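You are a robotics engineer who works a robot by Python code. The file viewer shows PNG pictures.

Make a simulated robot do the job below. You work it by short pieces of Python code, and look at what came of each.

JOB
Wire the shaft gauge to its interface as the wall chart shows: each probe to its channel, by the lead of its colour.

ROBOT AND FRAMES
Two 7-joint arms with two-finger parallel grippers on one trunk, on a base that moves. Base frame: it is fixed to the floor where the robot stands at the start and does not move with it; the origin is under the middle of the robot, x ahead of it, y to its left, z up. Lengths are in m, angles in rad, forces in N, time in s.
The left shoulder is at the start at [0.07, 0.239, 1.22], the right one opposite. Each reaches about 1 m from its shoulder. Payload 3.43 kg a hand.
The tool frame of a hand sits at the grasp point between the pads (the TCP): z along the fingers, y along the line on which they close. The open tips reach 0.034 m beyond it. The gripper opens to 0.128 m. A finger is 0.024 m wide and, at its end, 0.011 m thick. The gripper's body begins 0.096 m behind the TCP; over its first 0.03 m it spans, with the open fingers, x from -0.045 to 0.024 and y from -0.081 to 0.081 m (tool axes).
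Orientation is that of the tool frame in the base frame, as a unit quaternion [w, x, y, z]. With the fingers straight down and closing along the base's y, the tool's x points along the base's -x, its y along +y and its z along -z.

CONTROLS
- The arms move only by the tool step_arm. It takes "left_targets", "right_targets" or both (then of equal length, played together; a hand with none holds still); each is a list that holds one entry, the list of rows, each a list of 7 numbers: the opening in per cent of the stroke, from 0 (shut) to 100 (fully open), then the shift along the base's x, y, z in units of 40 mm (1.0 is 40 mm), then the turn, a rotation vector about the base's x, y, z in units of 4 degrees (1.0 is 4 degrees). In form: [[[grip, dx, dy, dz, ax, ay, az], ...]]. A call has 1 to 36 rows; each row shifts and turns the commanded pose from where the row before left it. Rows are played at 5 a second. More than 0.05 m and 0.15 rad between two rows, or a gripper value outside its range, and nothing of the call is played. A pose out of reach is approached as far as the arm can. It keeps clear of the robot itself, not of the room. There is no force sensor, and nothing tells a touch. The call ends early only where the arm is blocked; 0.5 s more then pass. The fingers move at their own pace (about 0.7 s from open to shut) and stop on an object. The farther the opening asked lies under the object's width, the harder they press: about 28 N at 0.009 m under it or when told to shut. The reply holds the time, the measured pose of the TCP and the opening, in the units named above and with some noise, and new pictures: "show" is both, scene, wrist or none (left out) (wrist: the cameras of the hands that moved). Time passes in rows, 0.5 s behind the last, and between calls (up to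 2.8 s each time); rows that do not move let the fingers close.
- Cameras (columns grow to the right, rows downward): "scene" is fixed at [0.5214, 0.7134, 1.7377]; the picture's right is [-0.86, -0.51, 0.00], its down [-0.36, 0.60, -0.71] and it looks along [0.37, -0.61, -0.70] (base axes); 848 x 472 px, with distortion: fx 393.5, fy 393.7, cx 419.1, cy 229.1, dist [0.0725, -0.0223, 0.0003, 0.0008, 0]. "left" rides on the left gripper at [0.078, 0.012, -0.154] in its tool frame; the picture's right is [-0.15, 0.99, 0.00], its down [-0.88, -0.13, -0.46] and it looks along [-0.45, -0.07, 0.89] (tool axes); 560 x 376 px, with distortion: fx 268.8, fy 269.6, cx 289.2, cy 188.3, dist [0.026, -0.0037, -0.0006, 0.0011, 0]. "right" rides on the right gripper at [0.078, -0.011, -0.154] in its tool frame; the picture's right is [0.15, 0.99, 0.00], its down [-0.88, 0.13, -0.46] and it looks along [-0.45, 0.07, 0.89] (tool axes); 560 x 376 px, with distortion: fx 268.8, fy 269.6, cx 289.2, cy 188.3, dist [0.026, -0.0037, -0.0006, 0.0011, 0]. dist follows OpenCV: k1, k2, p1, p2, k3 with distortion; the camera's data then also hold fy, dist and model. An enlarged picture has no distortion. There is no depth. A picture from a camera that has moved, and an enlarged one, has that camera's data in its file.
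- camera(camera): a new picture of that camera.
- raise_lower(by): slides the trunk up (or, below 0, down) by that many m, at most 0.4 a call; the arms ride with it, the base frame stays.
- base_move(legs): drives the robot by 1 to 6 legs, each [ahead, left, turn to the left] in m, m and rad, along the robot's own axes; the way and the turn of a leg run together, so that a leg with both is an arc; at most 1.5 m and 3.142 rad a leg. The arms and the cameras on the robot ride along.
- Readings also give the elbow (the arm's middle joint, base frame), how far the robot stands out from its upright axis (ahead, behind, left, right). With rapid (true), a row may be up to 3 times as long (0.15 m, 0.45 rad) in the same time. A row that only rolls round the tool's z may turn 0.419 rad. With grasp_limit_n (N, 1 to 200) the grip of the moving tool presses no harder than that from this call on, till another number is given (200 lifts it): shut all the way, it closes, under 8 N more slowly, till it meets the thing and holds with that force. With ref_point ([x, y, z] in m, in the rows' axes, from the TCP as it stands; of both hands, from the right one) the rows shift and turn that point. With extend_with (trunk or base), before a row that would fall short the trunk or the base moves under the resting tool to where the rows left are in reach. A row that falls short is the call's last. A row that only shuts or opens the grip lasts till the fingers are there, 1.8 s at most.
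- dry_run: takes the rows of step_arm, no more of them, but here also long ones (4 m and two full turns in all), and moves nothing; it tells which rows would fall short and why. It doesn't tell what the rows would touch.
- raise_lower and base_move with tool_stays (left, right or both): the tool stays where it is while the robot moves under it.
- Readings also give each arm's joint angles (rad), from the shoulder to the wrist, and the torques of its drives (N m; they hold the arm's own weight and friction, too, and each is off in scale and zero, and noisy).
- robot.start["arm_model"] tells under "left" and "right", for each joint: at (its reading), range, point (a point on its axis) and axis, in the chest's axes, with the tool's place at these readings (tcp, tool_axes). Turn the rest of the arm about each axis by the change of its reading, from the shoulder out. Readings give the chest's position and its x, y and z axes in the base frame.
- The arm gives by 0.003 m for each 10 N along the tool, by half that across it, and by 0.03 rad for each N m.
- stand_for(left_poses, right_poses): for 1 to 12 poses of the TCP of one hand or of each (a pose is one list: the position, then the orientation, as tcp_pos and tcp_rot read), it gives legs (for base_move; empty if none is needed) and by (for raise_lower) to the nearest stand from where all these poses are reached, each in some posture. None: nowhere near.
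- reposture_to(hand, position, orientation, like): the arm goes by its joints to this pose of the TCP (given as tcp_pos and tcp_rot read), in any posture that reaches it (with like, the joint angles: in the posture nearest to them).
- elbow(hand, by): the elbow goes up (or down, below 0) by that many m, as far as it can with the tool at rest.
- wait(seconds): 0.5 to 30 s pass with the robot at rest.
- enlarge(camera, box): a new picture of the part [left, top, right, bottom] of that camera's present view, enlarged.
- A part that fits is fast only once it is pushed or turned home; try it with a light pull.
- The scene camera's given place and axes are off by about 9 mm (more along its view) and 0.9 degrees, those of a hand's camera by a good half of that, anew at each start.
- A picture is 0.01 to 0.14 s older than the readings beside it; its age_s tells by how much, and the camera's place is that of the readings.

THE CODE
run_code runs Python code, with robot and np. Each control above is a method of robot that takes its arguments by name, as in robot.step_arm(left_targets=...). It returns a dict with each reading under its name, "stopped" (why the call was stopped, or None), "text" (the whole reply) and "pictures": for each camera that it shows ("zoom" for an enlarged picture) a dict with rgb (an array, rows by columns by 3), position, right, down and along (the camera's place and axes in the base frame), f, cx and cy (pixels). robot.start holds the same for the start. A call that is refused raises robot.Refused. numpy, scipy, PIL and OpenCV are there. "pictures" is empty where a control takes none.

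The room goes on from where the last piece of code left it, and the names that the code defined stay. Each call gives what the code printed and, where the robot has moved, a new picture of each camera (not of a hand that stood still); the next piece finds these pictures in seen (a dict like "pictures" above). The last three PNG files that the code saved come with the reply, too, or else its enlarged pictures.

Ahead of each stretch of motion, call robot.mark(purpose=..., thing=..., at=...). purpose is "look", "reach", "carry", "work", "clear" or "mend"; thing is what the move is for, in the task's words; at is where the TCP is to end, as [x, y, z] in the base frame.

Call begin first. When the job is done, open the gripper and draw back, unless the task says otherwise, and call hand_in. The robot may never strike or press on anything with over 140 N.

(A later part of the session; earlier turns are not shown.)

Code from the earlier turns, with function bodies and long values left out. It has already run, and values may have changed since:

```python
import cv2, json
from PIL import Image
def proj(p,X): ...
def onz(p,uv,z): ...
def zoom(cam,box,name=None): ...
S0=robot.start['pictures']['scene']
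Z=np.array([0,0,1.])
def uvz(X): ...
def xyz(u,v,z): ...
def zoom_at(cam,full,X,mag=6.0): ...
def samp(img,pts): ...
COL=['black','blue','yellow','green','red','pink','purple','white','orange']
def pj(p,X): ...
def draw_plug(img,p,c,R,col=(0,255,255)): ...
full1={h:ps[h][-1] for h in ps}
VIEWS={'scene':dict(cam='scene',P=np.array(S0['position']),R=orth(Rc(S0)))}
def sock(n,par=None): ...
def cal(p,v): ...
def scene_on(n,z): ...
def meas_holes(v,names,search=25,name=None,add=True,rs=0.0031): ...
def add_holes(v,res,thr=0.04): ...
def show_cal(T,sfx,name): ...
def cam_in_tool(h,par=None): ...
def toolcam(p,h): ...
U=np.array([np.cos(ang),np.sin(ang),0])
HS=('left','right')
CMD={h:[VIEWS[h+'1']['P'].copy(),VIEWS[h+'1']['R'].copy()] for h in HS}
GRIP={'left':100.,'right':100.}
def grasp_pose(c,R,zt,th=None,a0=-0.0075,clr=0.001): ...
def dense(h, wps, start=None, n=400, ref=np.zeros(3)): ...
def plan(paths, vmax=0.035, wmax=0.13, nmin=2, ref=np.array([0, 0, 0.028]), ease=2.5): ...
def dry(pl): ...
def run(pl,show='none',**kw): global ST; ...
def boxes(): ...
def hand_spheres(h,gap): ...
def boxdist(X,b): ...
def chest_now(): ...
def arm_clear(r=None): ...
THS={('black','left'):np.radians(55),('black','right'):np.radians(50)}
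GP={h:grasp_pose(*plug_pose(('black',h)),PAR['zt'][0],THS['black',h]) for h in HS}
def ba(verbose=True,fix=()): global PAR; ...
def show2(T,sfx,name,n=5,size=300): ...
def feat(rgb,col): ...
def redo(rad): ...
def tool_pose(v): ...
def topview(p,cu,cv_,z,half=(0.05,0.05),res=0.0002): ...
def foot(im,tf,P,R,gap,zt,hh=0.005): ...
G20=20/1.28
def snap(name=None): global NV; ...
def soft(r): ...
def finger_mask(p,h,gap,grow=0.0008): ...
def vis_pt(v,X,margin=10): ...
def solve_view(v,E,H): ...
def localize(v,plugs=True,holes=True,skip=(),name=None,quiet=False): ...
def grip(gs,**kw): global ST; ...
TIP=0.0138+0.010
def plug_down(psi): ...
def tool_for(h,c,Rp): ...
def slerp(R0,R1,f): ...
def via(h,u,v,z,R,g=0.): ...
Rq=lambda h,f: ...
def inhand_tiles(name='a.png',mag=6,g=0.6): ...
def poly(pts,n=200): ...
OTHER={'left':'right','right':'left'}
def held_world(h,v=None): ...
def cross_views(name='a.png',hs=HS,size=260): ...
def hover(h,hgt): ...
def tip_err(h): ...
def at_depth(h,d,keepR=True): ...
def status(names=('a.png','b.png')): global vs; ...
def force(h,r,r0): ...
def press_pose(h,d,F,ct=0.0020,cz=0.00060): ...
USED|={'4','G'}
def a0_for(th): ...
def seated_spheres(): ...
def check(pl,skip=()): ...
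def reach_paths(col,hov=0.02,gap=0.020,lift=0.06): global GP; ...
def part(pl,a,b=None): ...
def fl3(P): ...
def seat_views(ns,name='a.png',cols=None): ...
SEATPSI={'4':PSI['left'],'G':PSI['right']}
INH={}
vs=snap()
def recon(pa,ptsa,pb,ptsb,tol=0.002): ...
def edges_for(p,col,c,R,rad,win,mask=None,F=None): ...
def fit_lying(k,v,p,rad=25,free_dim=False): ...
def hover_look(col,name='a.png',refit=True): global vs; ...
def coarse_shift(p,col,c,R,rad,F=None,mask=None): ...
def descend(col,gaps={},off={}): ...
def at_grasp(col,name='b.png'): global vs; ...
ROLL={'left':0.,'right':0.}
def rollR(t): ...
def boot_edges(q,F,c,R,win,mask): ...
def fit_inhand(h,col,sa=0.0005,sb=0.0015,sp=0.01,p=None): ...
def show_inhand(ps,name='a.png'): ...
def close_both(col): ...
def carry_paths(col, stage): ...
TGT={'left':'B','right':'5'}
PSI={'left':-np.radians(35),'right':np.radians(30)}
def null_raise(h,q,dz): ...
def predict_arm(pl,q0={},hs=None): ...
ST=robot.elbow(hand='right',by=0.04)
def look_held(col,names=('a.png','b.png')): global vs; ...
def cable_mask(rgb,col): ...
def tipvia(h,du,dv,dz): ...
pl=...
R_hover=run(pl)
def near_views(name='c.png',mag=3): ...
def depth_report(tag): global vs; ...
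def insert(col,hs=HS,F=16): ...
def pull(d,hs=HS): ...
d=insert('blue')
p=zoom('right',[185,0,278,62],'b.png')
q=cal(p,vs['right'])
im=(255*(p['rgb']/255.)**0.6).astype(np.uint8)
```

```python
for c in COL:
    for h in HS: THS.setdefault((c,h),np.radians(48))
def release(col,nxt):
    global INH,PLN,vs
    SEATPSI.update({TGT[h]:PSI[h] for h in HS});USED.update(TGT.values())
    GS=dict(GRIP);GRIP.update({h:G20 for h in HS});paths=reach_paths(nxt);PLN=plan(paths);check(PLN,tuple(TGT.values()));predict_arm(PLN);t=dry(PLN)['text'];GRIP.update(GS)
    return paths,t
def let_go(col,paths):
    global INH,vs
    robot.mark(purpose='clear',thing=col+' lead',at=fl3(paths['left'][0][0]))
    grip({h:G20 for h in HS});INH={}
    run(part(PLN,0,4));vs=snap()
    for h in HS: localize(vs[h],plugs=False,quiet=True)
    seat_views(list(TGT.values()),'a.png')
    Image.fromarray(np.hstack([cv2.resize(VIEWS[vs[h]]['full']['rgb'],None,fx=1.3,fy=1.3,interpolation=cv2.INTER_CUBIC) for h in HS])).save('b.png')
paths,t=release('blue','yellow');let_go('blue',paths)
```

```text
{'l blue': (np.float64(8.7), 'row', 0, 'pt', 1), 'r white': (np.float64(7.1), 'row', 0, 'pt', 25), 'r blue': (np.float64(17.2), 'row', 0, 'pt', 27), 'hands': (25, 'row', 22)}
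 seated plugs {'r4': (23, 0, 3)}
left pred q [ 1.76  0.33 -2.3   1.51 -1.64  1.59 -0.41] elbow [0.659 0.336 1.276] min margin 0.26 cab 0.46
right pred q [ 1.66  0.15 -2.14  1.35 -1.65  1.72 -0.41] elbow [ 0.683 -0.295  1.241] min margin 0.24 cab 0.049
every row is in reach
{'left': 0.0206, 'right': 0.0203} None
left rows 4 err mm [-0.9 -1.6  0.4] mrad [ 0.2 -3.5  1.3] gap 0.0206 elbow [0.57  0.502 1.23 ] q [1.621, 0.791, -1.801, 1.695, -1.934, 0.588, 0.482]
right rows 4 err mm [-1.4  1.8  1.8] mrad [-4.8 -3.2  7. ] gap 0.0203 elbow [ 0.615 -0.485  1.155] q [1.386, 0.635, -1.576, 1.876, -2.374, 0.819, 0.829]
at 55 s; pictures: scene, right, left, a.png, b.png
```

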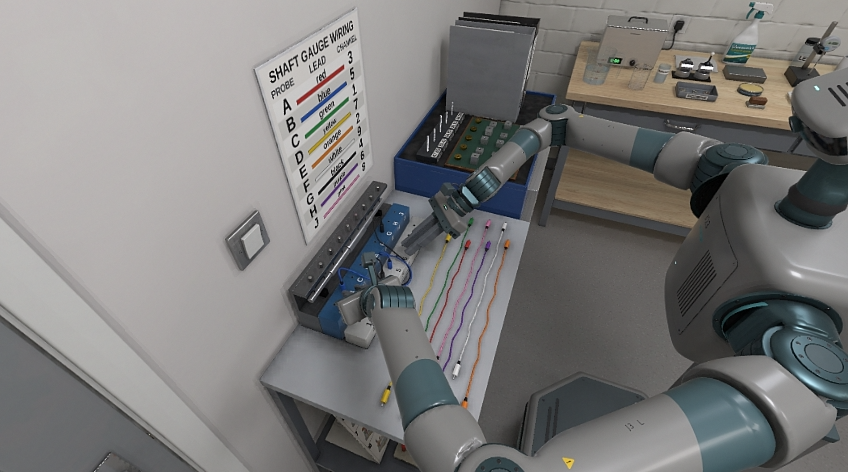

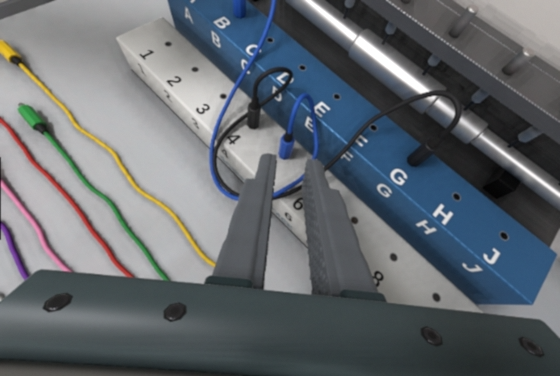

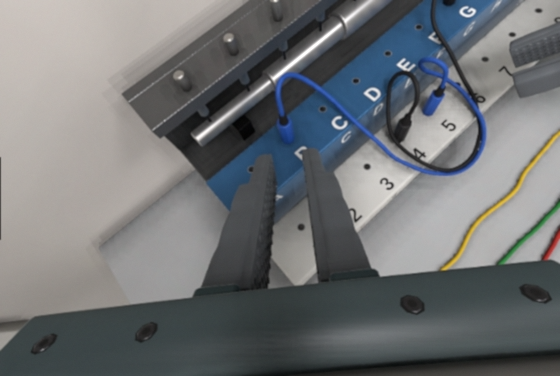

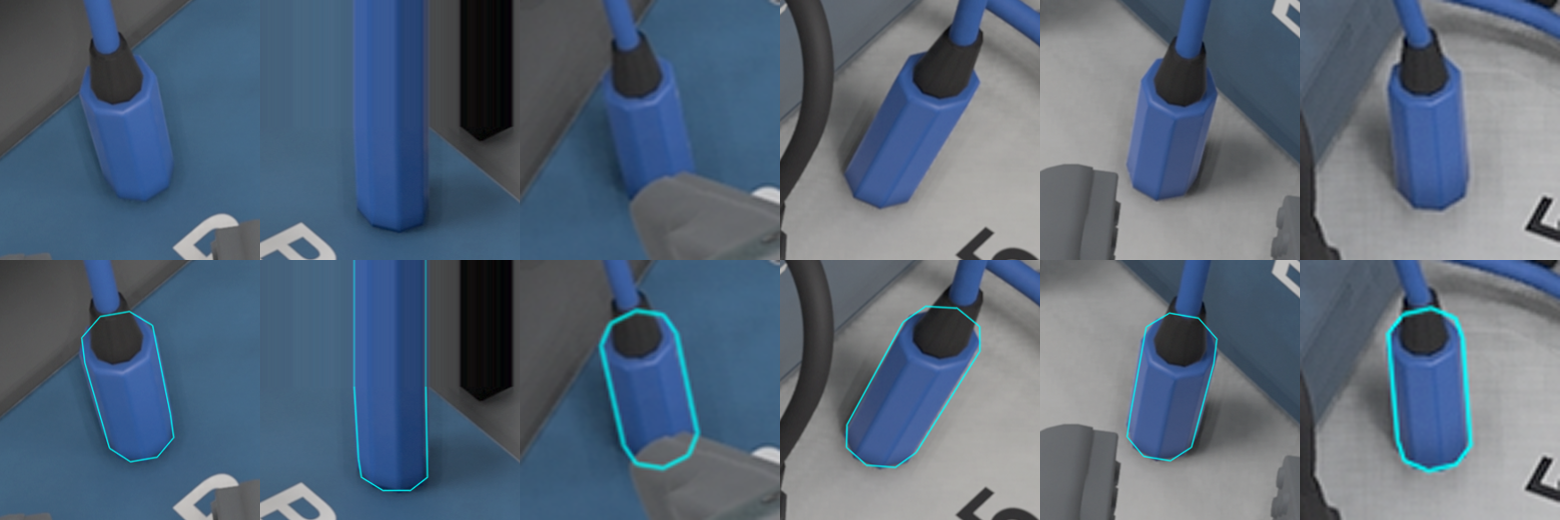

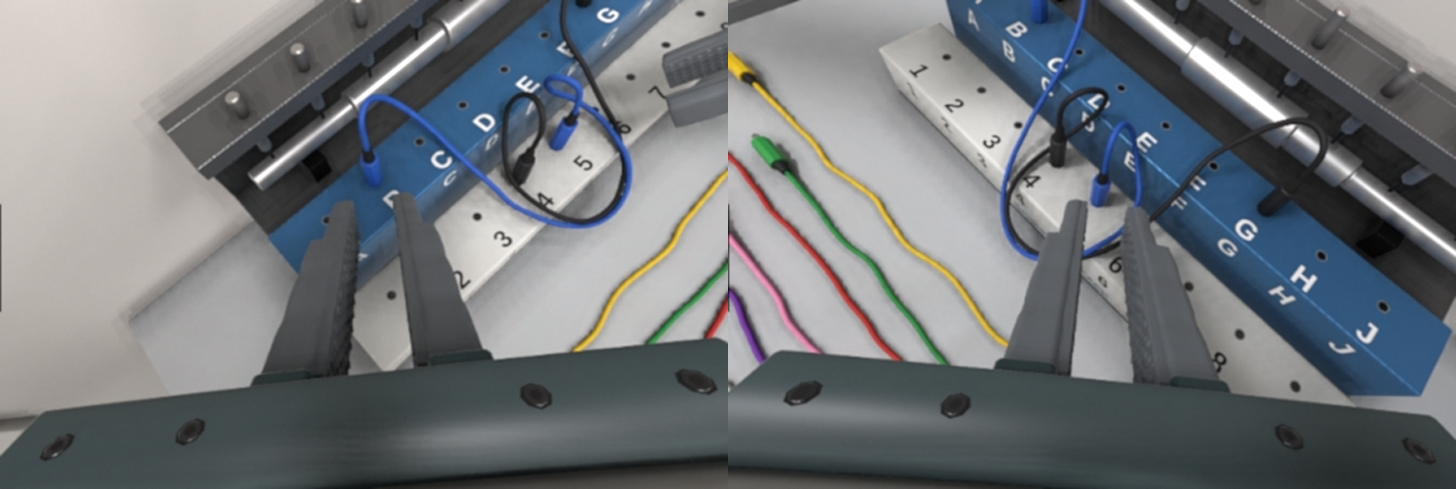

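```python
for c in COL[2:]:
    for h in HS: THS[c,h]=np.radians(50)
def go_reach(col,replan=False):
    global PLN
    if replan:
        for h in HS: CMD[h]=list(tool_pose(vs[h]))
        paths=reach_paths(col);pl=plan({h:paths[h][1:] for h in HS});check(pl);predict_arm(pl);dry(pl)
    else: pl=part(PLN,4)
    robot.mark(purpose='reach',thing=col+' lead',at=fl3(GP['left'][0]));run(pl);arm_clear()
go_reach('yellow',True);hover_look('yellow')
```

```text
{'hands': (39, 'row', 20)}
 seated plugs {}
left pred q [ 1.75  0.36 -2.26  1.52 -1.66  1.59 -0.42] elbow [0.655 0.348 1.272] min margin 0.3 cab 0.468
right pred q [ 1.66  0.17 -2.12  1.36 -1.65  1.71 -0.42] elbow [ 0.681 -0.304  1.242] min margin 0.26 cab 0.087
every row is in reach
left rows 20 err mm [-0.1 -0.5 -1.7] mrad [ 3.5  3.2 -1.5] gap 0.0206 elbow [0.655 0.356 1.266] q [1.724, 0.38, -2.211, 1.536, -1.693, 1.635, -0.412]
right rows 20 err mm [ 0.6 -0.2 -2.1] mrad [ 2.5 -0.2  3.4] gap 0.0203 elbow [ 0.679 -0.309  1.244] q [1.658, 0.185, -2.108, 1.384, -1.665, 1.712, -0.401]
left forearm to cabinet 0.466; right forearm to cabinet 0.187; 
left26 [ 0.9  0.1  0.4  0.  -0.1 -0.3] sd [0.31 0.55 0.38 1.53 1.5  1.52] {'red': 0.35, 'purple': 0.35}
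  true-cmd [ 0.9 -0.2 -0.8] [ 3.4  2.6 -2.1]
('yellow', 'left') moved mm [0.03 0.16] deg 0.8 rms 0.29 n 104 ddim [-0.    0.01]
right26 [0.5 0.7 0.1 0.5 1.  0.6] sd [0.14 0.42 0.31 1.27 1.25 1.08] {'pink': 0.3, 'orange': 0.24, 'red': 0.16, 'purple': 0.39}
  true-cmd [ 1.7  0.3 -0.9] [ 3.  -0.9  4.2]
('yellow', 'right') moved mm [0.14 0.21] deg -0.5 rms 0.28 n 90 ddim [0.   0.01]
at 60 s; pictures: scene, right, left, a.png
```

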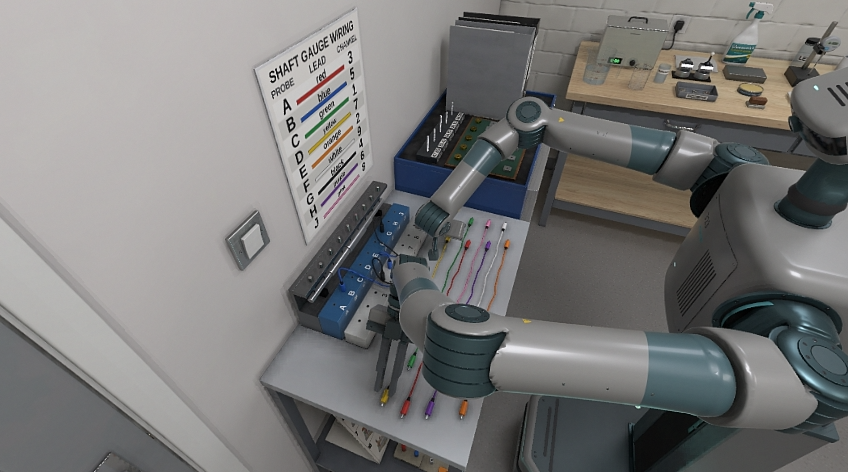

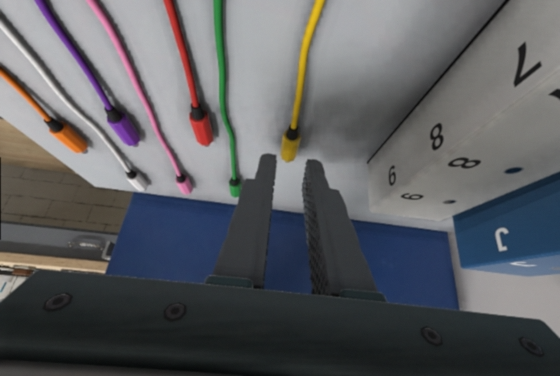

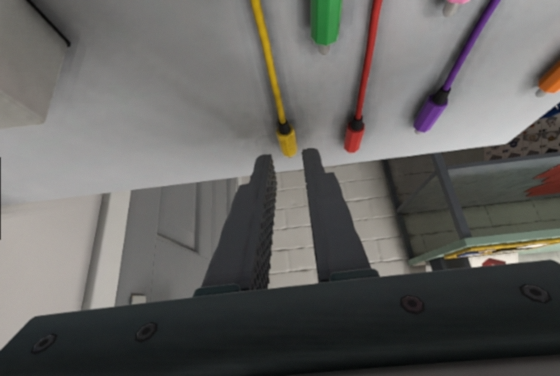

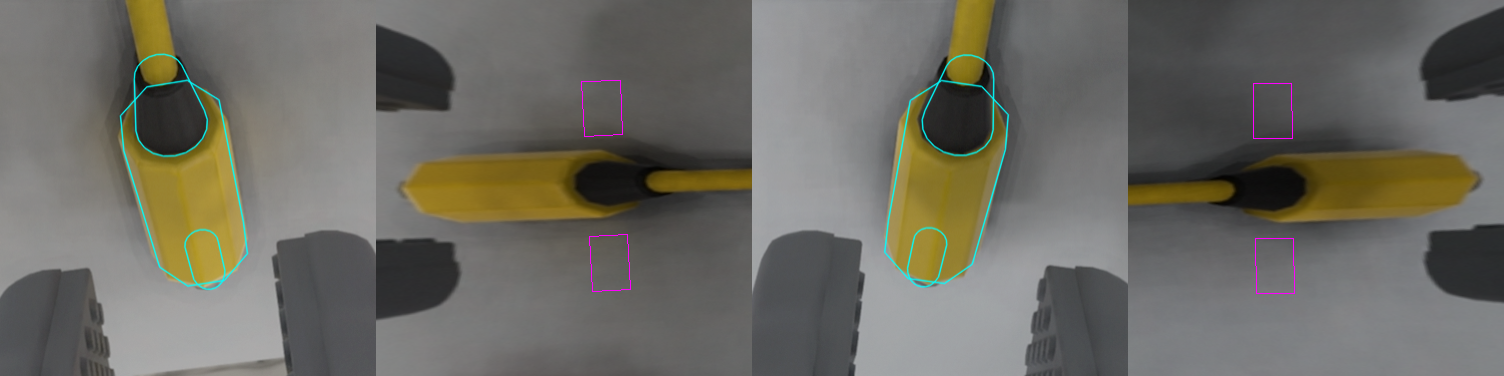

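```python
descend('yellow');at_grasp('yellow');close_both('yellow')
TGT={'left':'D','right':'7'};PSI={'left':-np.radians(25),'right':np.radians(35)}
for h in HS: CMD[h]=list(tool_pose(vs[h]))
stage={'left':(0.87,0.045,0.99),'right':(0.82,-0.115,0.945)}
paths=carry_paths('yellow',stage);pl=plan(paths,vmax=0.03);check(pl);predict_arm(pl);dry(pl)
def final_paths():
    return {'left':[tipvia('left',-.04,.002,.040),tipvia('left',-.003,0,.028),tipvia('left',0,0,.008),tipvia('left',0,0,.006)],
            'right':[tipvia('right',-.125,-.005,.018),tipvia('right',-.11,-.004,.015),tipvia('right',-.05,0,.010),tipvia('right',0,0,.006)]}
fp=final_paths();pl2=plan({h:paths[h]+fp[h] for h in HS},vmax=0.03);check(pl2);predict_arm(pl2)
```

```text
{'l table': (np.float64(2.0), 'row', 4, 'pt', 2), 'r table': (np.float64(2.0), 'row', 4, 'pt', 2), 'hands': (38, 'row', 0)}
 seated plugs {}
left rows 4 err mm [ 0.3  1.2 -0.1] mrad [-5.8 -2.7  2.2] gap 0.0206 elbow [0.656 0.354 1.253] q [1.691, 0.377, -2.213, 1.51, -1.7, 1.618, -0.396]
right rows 4 err mm [-0.3 -0.7 -2.3] mrad [ 1.6  1.  -5.7] gap 0.0203 elbow [ 0.679 -0.304  1.229] q [1.625, 0.175, -2.117, 1.358, -1.674, 1.7, -0.391]
left27 [-0.1 -0.7  0.5 -0.   0.2  0.1] sd [0.16 0.38 0.21 1.52 1.41 1.48] {'yellow': 0.34, 'red': 0.24, 'purple': 0.38}
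  true-cmd [0.2 0.3 0.5] corner [-9.  -0.2 -4.3] in hand [ 2.3  0.2 36.5] [-0.7697 -0.003   0.6384]
right27 [0.  1.  0.6 0.2 1.3 0. ] sd [0.11 0.33 0.19 1.2  1.06 1.09] {'yellow': 0.35, 'pink': 0.45, 'orange': 0.23, 'red': 0.19, 'purple': 0.32}
  true-cmd [-0.  0. -1.] corner [-9.2 -0.2 -5.7] in hand [ 1.3  0.2 35.5] [-0.7673  0.005   0.6413]
{'left': 0.0117, 'right': 0.0112} None
left in-hand d(a,s,k) mm [ 0.3  -0.16  0.21] pitch/yaw mrad [10. -6.] roll 22 boot -0.03 res 0.062 61 c [ 2.  -0.2 36.5]
right in-hand d(a,s,k) mm [ 0.11 -0.11  0.53] pitch/yaw mrad [2. 1.] roll 26 boot -0.01 res 0.038 56 c [ 0.9 -0.1 35.2]
{'l table': (np.float64(2.4), 'row', 0, 'pt', 27), 'r table': (np.float64(1.0), 'row', 0, 'pt', 27), 'hands': (41, 'row', 0)}
 seated plugs {}
left pred q [ 1.56  0.67 -1.72  2.11 -2.49  1.05  1.29] elbow [0.604 0.46  1.212] min margin 0.35 cab 0.467
right pred q [ 1.36  0.85 -1.63  2.21 -2.55  0.92  1.07] elbow [ 0.559 -0.558  1.157] min margin 0.3 cab 0.082
every row is in reach
{'l table': (np.float64(2.4), 'row', 0, 'pt', 27), 'r table': (np.float64(1.0), 'row', 0, 'pt', 27), 'hands': (41, 'row', 0)}
 seated plugs {}
left pred q [ 1.54  0.48 -1.76  1.56 -2.32  0.75  1.02] elbow [0.642 0.393 1.203] min margin 0.35 cab 0.467
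right pred q [ 1.42  0.7  -1.69  1.76 -2.34  0.67  0.84] elbow [ 0.603 -0.507  1.167] min margin 0.3 cab 0.075
at 62 s; pictures: scene, right, left, b.png, a.png
```

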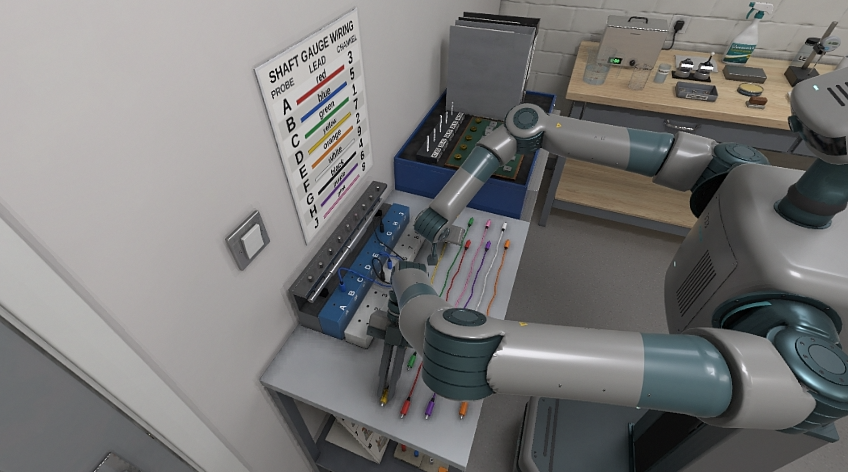

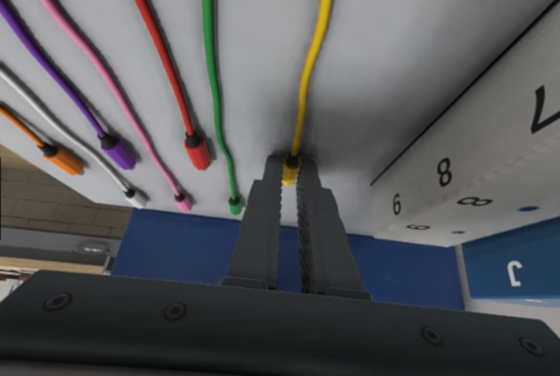

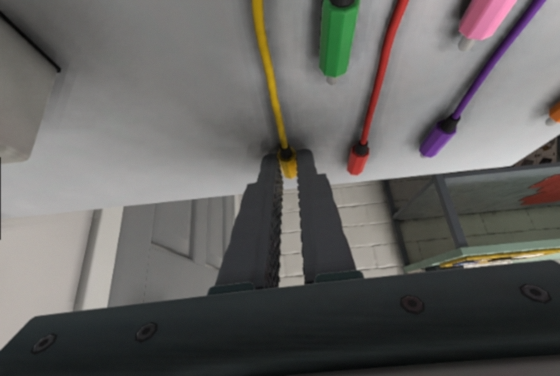

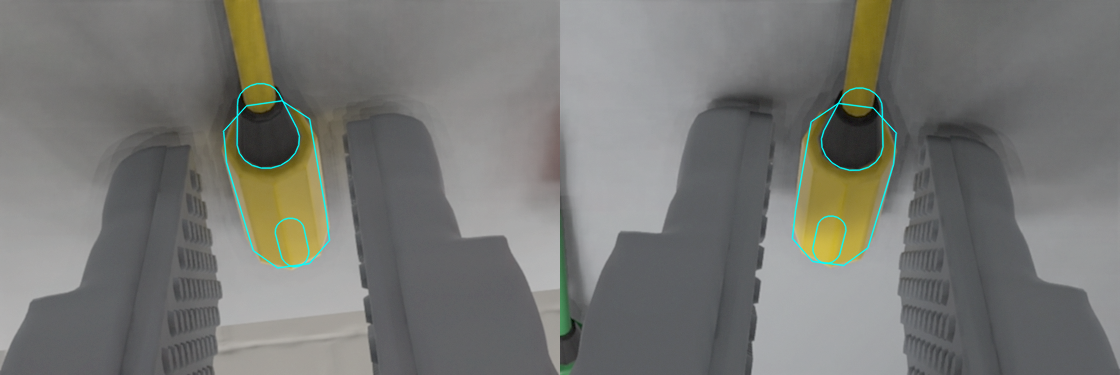

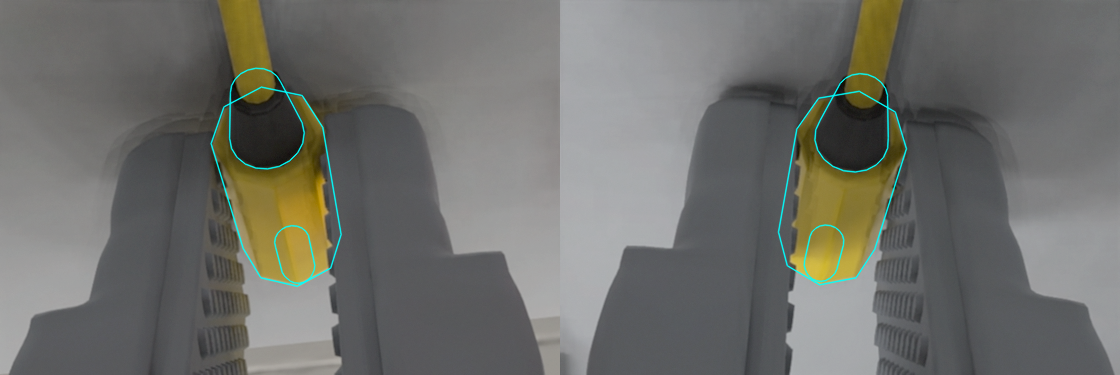

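```python
robot.mark(purpose='carry',thing='yellow lead',at=fl3(hover('left',.006)[0]))
run(pl);arm_clear();look_held('yellow');zoom('scene',[320,200,480,350],'b.png')
```

```text
left rows 18 err mm [-0.4  0.6 -0.2] mrad [2.5 9.3 3.5] gap 0.0116 elbow [0.604 0.461 1.217] q [1.569, 0.67, -1.726, 2.119, -2.482, 1.061, 1.295]
right rows 18 err mm [-0.4 -1.  -0.6] mrad [-2.3  4.4  2.4] gap 0.0112 elbow [ 0.558 -0.56   1.159] q [1.377, 0.852, -1.644, 2.227, -2.55, 0.932, 1.077]
left forearm to cabinet 0.496; right forearm to cabinet 0.084; 
left in-hand d(a,s,k) mm [ 0.07 -0.04 -0.06] pitch/yaw mrad [ 1. -3.] roll 23 boot -0.22 res 0.072 54 c [ 2.  -0.2 36.6]
   left true-cmd [-0.3  1.4  0.1] tip [-147.45   17.24   35.26] tilt [-8.  5.] nH 11
right in-hand d(a,s,k) mm [ 0.02  0.04 -0.1 ] pitch/yaw mrad [-1.  0.] roll 25 boot -0.22 res 0.061 54 c [ 0.9 -0.1 35.2]
   right true-cmd [-0.5 -1.6 -0.4] tip [-131.64   -8.67   24.85] tilt [-6. -3.] nH 8
at 67 s; pictures: scene, right, left, a.png, b.png
```

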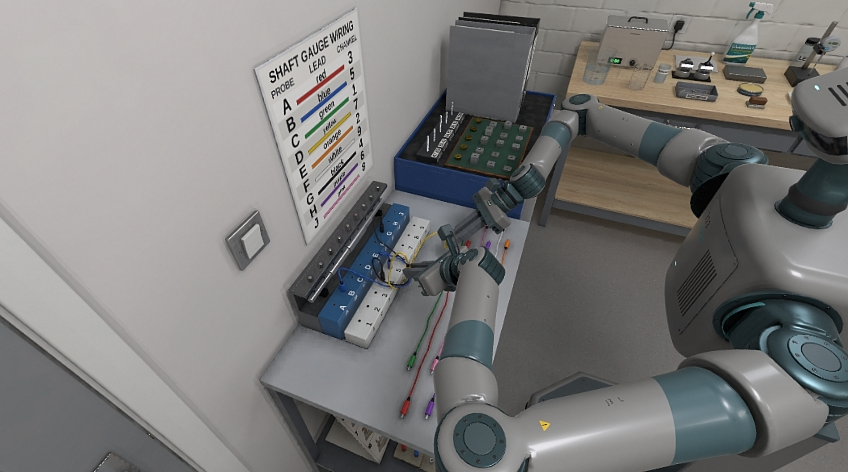

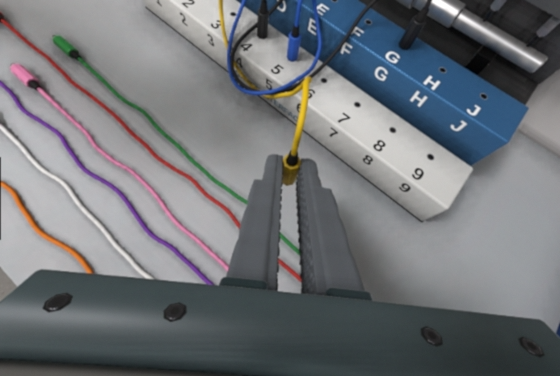

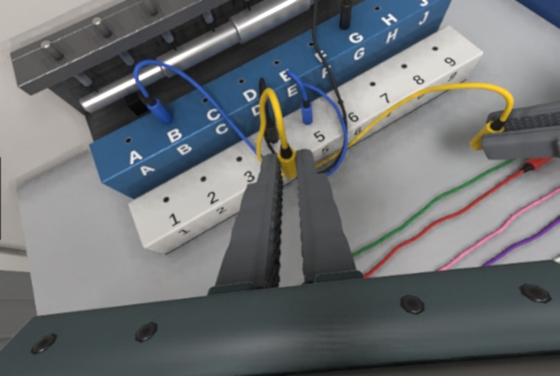

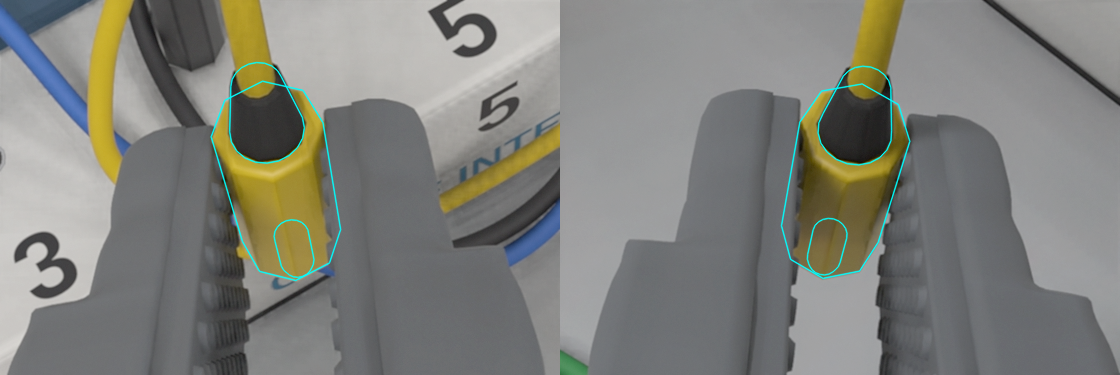

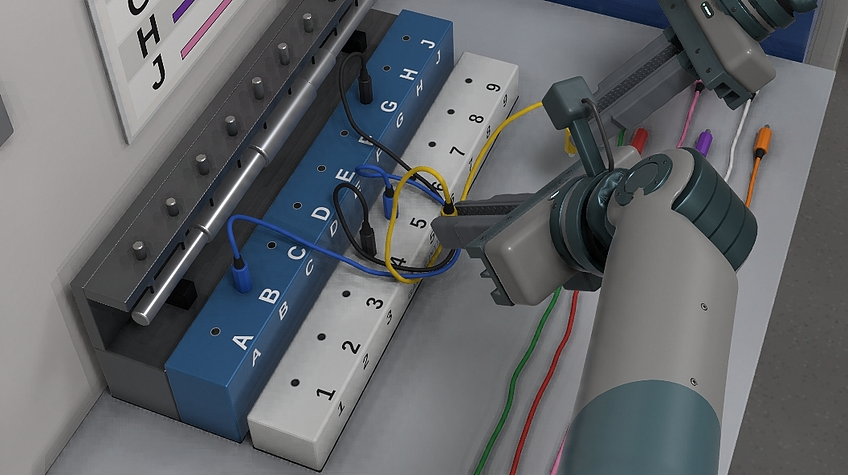

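```python
for h in HS: CMD[h]=list(tool_pose(vs[h]))
fp={'left':[tipvia('left',-.06,.006,.036),tipvia('left',-.012,0,.026),tipvia('left',0,0,.006)],
    'right':[tipvia('right',-.075,-.004,.016),tipvia('right',-.035,-.001,.010),tipvia('right',0,0,.006)]}
pl=plan(fp,vmax=0.025,ease=2);check(pl);predict_arm(pl)
R_hover=run(pl);arm_clear();look_held('yellow');zoom('scene',[330,205,450,315],'b.png');near_views()
```

```text
{'hands': (116, 'row', 9)}
 seated plugs {}
left pred q [ 1.54  0.49 -1.76  1.56 -2.32  0.74  1.02] elbow [0.641 0.392 1.204] min margin 0.39 cab 0.472
right pred q [ 1.43  0.69 -1.7   1.76 -2.35  0.67  0.85] elbow [ 0.603 -0.508  1.168] min margin 0.3 cab 0.078
left rows 9 err mm [-1.3 -0.8 -0.6] mrad [ 3.8 -3.1  3.7] gap 0.0116 elbow [0.638 0.395 1.202] q [1.534, 0.494, -1.74, 1.588, -2.339, 0.773, 1.037]
right rows 9 err mm [-1.1 -0.   1.4] mrad [-0.3 -2.6  1.8] gap 0.0112 elbow [ 0.599 -0.512  1.164] q [1.422, 0.7, -1.679, 1.785, -2.358, 0.686, 0.85]
left forearm to cabinet 0.47; right forearm to cabinet 0.079; 
left in-hand d(a,s,k) mm [-0.03  0.07 -0.07] pitch/yaw mrad [-2.  2.] roll 22 boot -0.15 res 0.086 55 c [ 2.  -0.1 36.6]
   left true-cmd [-0.4 -1.  -0.2] tip [-0.29 -0.97  5.9 ] tilt [0. 0.] nH 5
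right in-hand d(a,s,k) mm [-0.03  0.11 -0.07] pitch/yaw mrad [-3.  6.] roll 29 boot -0.15 res 0.089 51 c [ 1.   0.  35.3]
   right true-cmd [0.3 0.1 0.7] tip [ 0.42 -0.11  6.75] tilt [ 1. -7.] nH 9
at 69 s; pictures: scene, right, left, a.png, b.png, c.png
```

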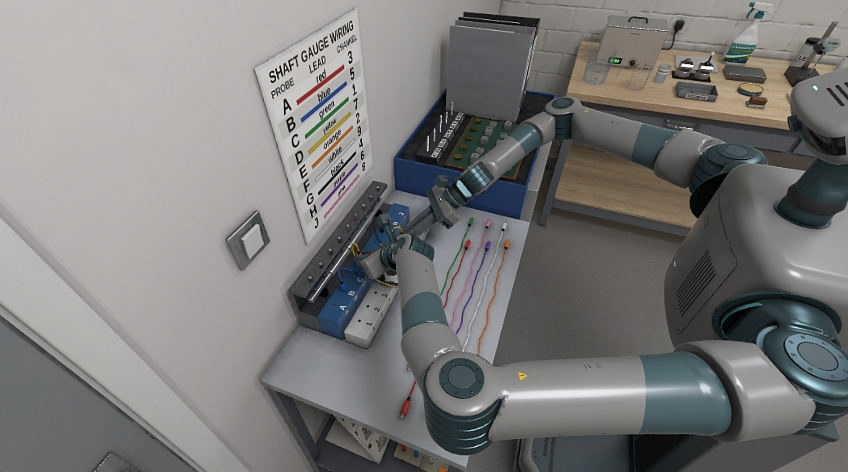

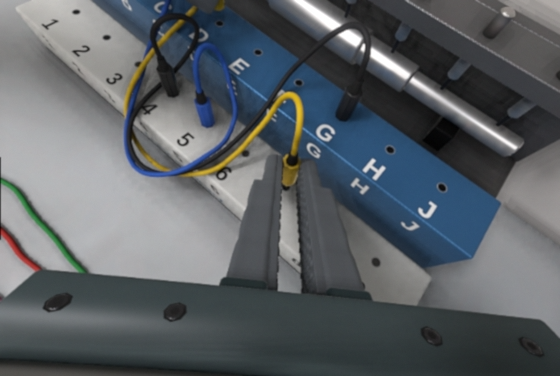

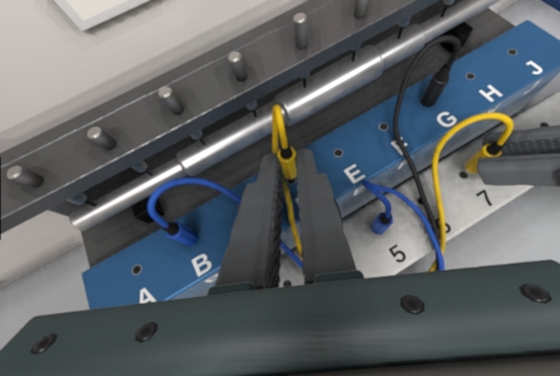

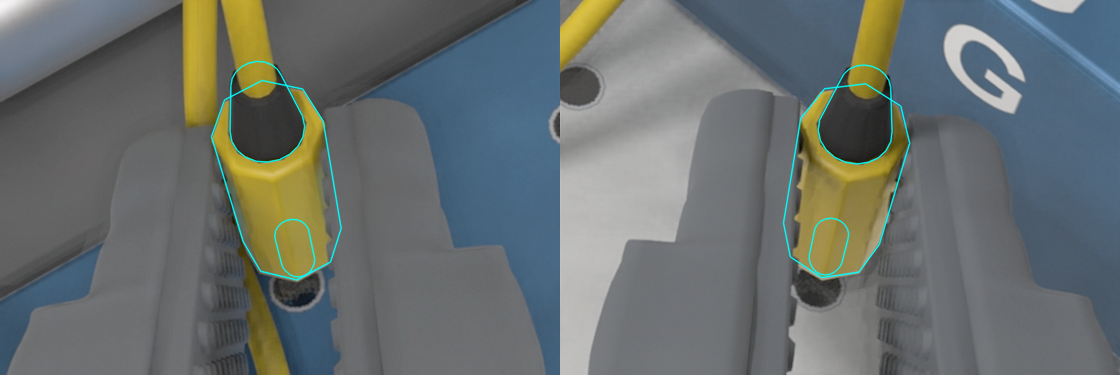

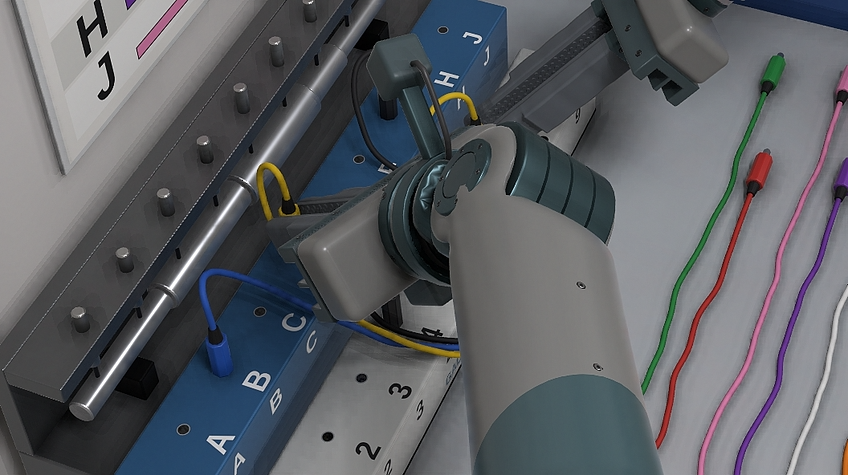

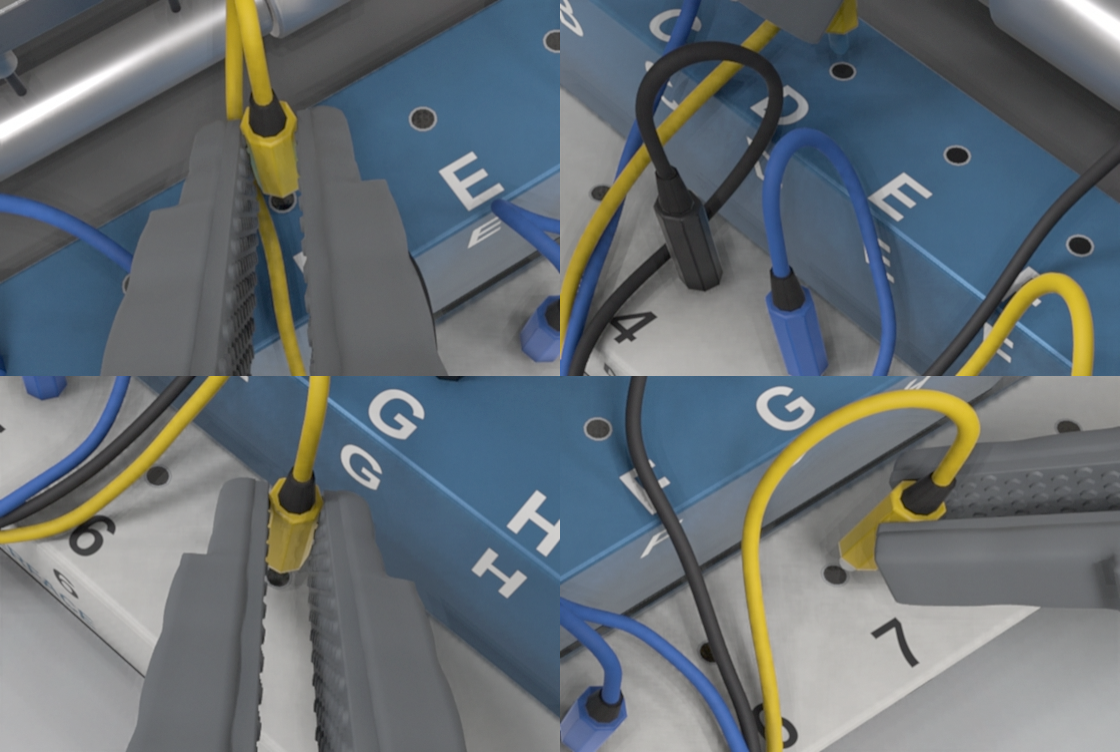

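```python
def trace(p,col,mask=None):
    F=feat(p['rgb'],col);return F
zL=cal(zoom_at('left',toolcam(full1['left'],'left'),INH['left'][0]+INH['left'][1][:,0]*0.02,4),vs['left'])
fr=cal(VIEWS[vs['right']]['full'],vs['right']);zR=cal(zoom_at('right',fr,sock('D')-U*0.02,4),vs['right'])
m=feat(zL['rgb'],'yellow')>0.3
im=cv2.resize((255*(zR['rgb']/255.)**0.7).astype(np.uint8),None,fx=1.5,fy=1.5,interpolation=cv2.INTER_CUBIC);il=(255*(zL['rgb']/255.)**0.7).astype(np.uint8);FR=feat(zR['rgb'],'yellow')
for y in(190,220,250,280,310,340):
    xs=np.nonzero(m[y,225:320])[0]+225
    if len(xs)==0: continue
    uv=(xs.mean(),y);cv2.circle(il,(int(uv[0]),y),2,(255,0,0),-1)
    ds=np.arange(-.01,.03,.0005);X=np.array([onz(zL,uv,sock('D')[2]+d) for d in ds]);val=samp(FR,pj(zR,X)[None])[0];ok=val>0.3
    print(uv,(uvz(X[24]-sock('D'))*1000).round(1),'match',(uvz(X[ok].mean(0)-sock('D'))*1000).round(1) if ok.any() else None,ok.sum())
Image.fromarray(np.hstack([cv2.resize(il,im.shape[1::-1]),im])).save('a.png')
```

```text
(np.float64(275.7647058823529), 190) [ 3.1 -0.8  2. ] match [-1.8  0.8 12.8] 4
(np.float64(255.5), 220) [-0.4  6.1  2. ] match None 0
(np.float64(261.0), 250) [-6.7  8.4  2. ] match None 0
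(np.float64(269.0), 280) [-13.2  10.3   2. ] match [-17.1  11.3  12.5] 9
(np.float64(274.5), 310) [-19.2  12.6   2. ] match [-22.2  13.3  11. ] 3
(np.float64(278.5), 340) [-24.9  15.    2. ] match [-26.1  15.3   6. ] 7
at 69 s; pictures: a.png
```

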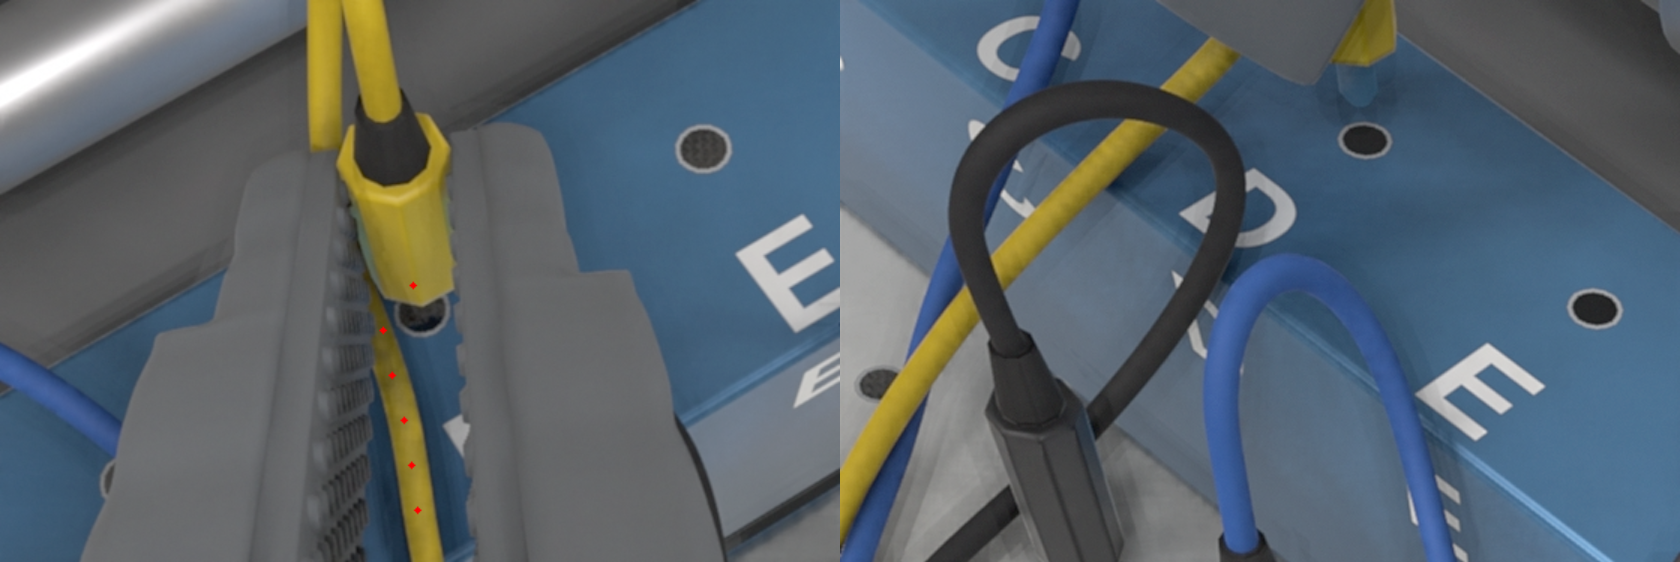

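```python
d=insert('yellow',F=18)
if all(9.3<x<11.2 for x in d.values()): d2=pull(d)
SEATPSI.update({TGT[h]:PSI[h] for h in HS});seat_views(list(TGT.values()));near_views()
```

```text
left rows 8 err mm [-0.7 -0.1 10.4] mrad [ -3.2 -18.6  -0.2] gap 0.0116 elbow [0.639 0.39  1.193] q [1.511, 0.48, -1.745, 1.545, -2.32, 0.749, 1.0]
right rows 8 err mm [-1.3 -0.6  9.7] mrad [ 17.1 -25.8  -4.6] gap 0.0113 elbow [ 0.603 -0.506  1.157] q [1.398, 0.686, -1.693, 1.752, -2.377, 0.663, 0.859]
pressed left give [-0.6  0.2  9.8] tip [  0.21  -0.28 -10.43] tilt [-15.   7.] nH 5 Fz 11.7
pressed right give [-0.8 -0.7  9.8] tip [  0.57  -0.16 -10.14] tilt [-2. -7.] nH 6 Fz 13.7
left rows 4 err mm [ 0.8 -0.1 -1.5] mrad [ 1.  13.1 -5.4] gap 0.0116 elbow [0.638 0.398 1.187] q [1.504, 0.496, -1.733, 1.574, -2.353, 0.754, 1.021]
right rows 4 err mm [-0.2  0.6 -2.4] mrad [-9.   0.  -3.6] gap 0.0113 elbow [ 0.6   -0.51   1.152] q [1.389, 0.696, -1.677, 1.777, -2.405, 0.677, 0.874]
pulled  left give [ 1.  -0.2 -2.1] tip [  0.32  -0.32 -10.48] tilt [-6. -3.] nH 5 Fz -4.1
pulled  right give [ 0.5  0.3 -2.3] tip [  0.55  -0.22 -10.16] tilt [ 5. -3.] nH 6 Fz -3.6
at 73 s; pictures: scene, right, left, a.png, c.png
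```

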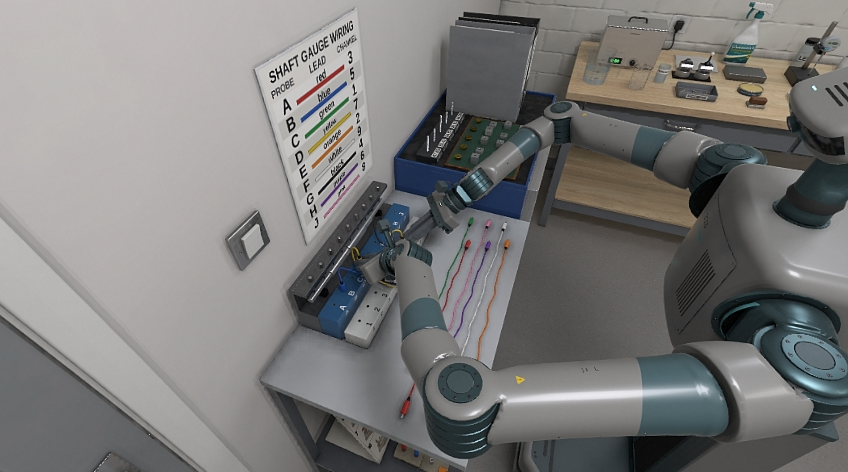

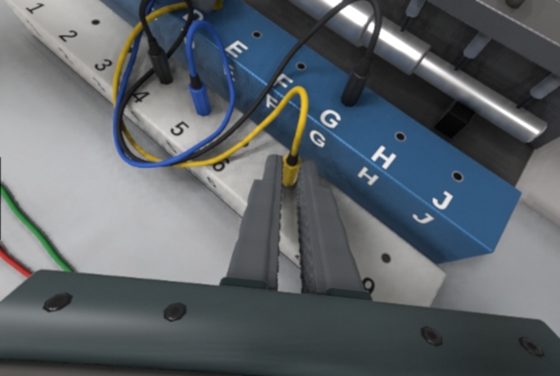

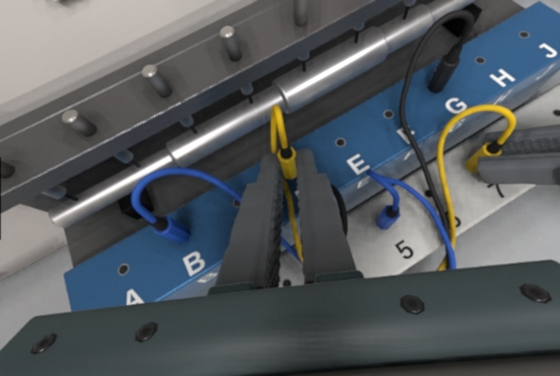

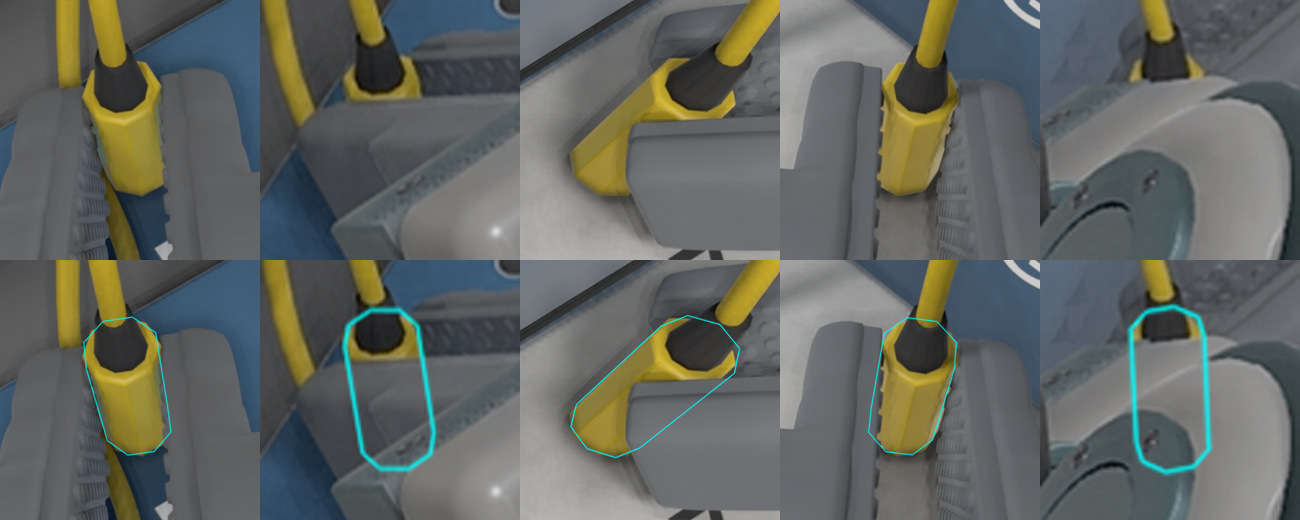

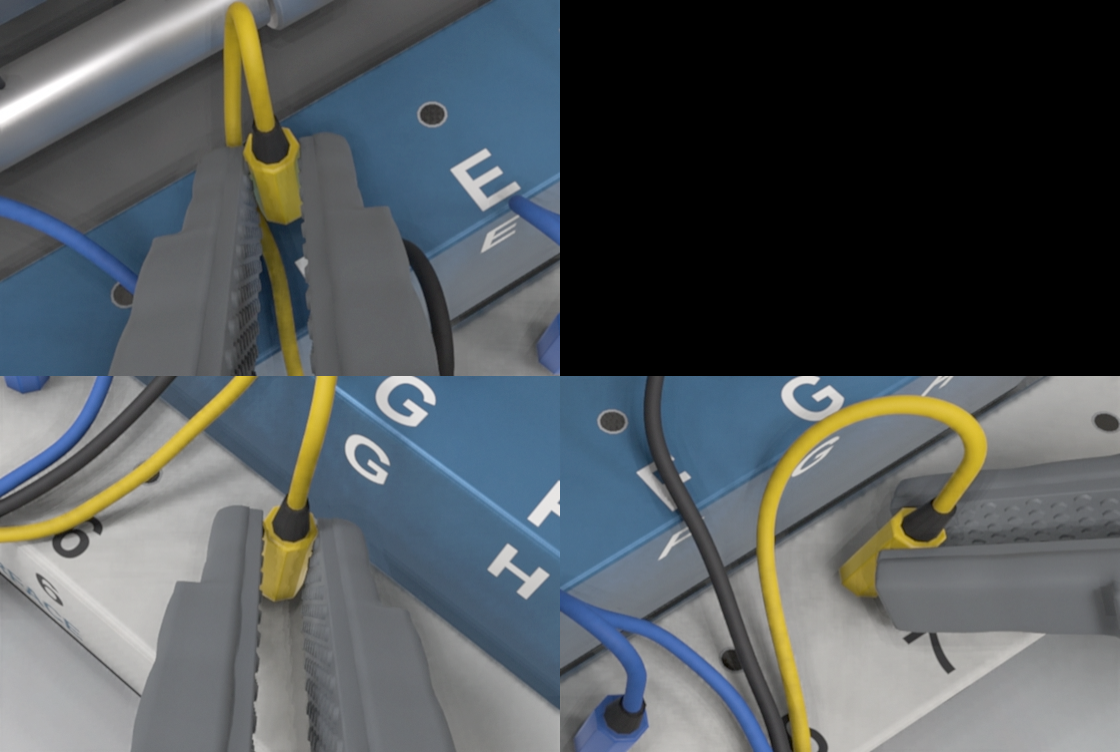

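```python
paths,t=release('yellow','purple');let_go('yellow',paths)
fl,fr=[cal(VIEWS[vs[h]]['full'],vs[h]) for h in HS]
z6={'left':cal(zoom_at('left',fl,sock('6')+Z*0.01,2.5),vs['left']),'right':cal(zoom_at('right',fr,sock('6')+Z*0.01,2.5),vs['right']),'scene':cal(zoom_at('scene',cal(S0,'scene'),sock('6')+Z*0.01,6),'scene')}
Image.fromarray(np.hstack([cv2.resize((255*(p['rgb']/255.)**0.7).astype(np.uint8),(int(p['rgb'].shape[1]*376/p['rgb'].shape[0]),376)) for p in z6.values()])).save('c.png')
```

```text
{'l blue': (np.float64(7.3), 'row', 0, 'pt', 1), 'r white': (np.float64(7.5), 'row', 0, 'pt', 25), 'r blue': (np.float64(17.8), 'row', 0, 'pt', 27), 'hands': (39, 'row', 23)}
 seated plugs {'l4': (23, 0, 33)}
left pred q [ 1.8   0.43 -2.28  1.92 -1.69  1.62 -0.14] elbow [0.645 0.376 1.289] min margin 0.29 cab 0.458
right pred q [ 1.74  0.25 -2.18  1.83 -1.56  1.68 -0.03] elbow [ 0.677 -0.338  1.273] min margin 0.29 cab 0.064
every row is in reach
{'left': 0.0204, 'right': 0.0204} None
left rows 4 err mm [-0.8  1.4  0.1] mrad [ 0.1 -4.  -0.2] gap 0.0204 elbow [0.616 0.436 1.216] q [1.583, 0.602, -1.744, 1.777, -2.323, 0.843, 1.038]
right rows 4 err mm [-0.3  1.7 -0.2] mrad [ 0.2 -3.2 -5.7] gap 0.0204 elbow [ 0.579 -0.543  1.187] q [1.478, 0.796, -1.689, 1.946, -2.328, 0.756, 0.859]
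at 75 s; pictures: scene, right, left, a.png, b.png, c.png
```

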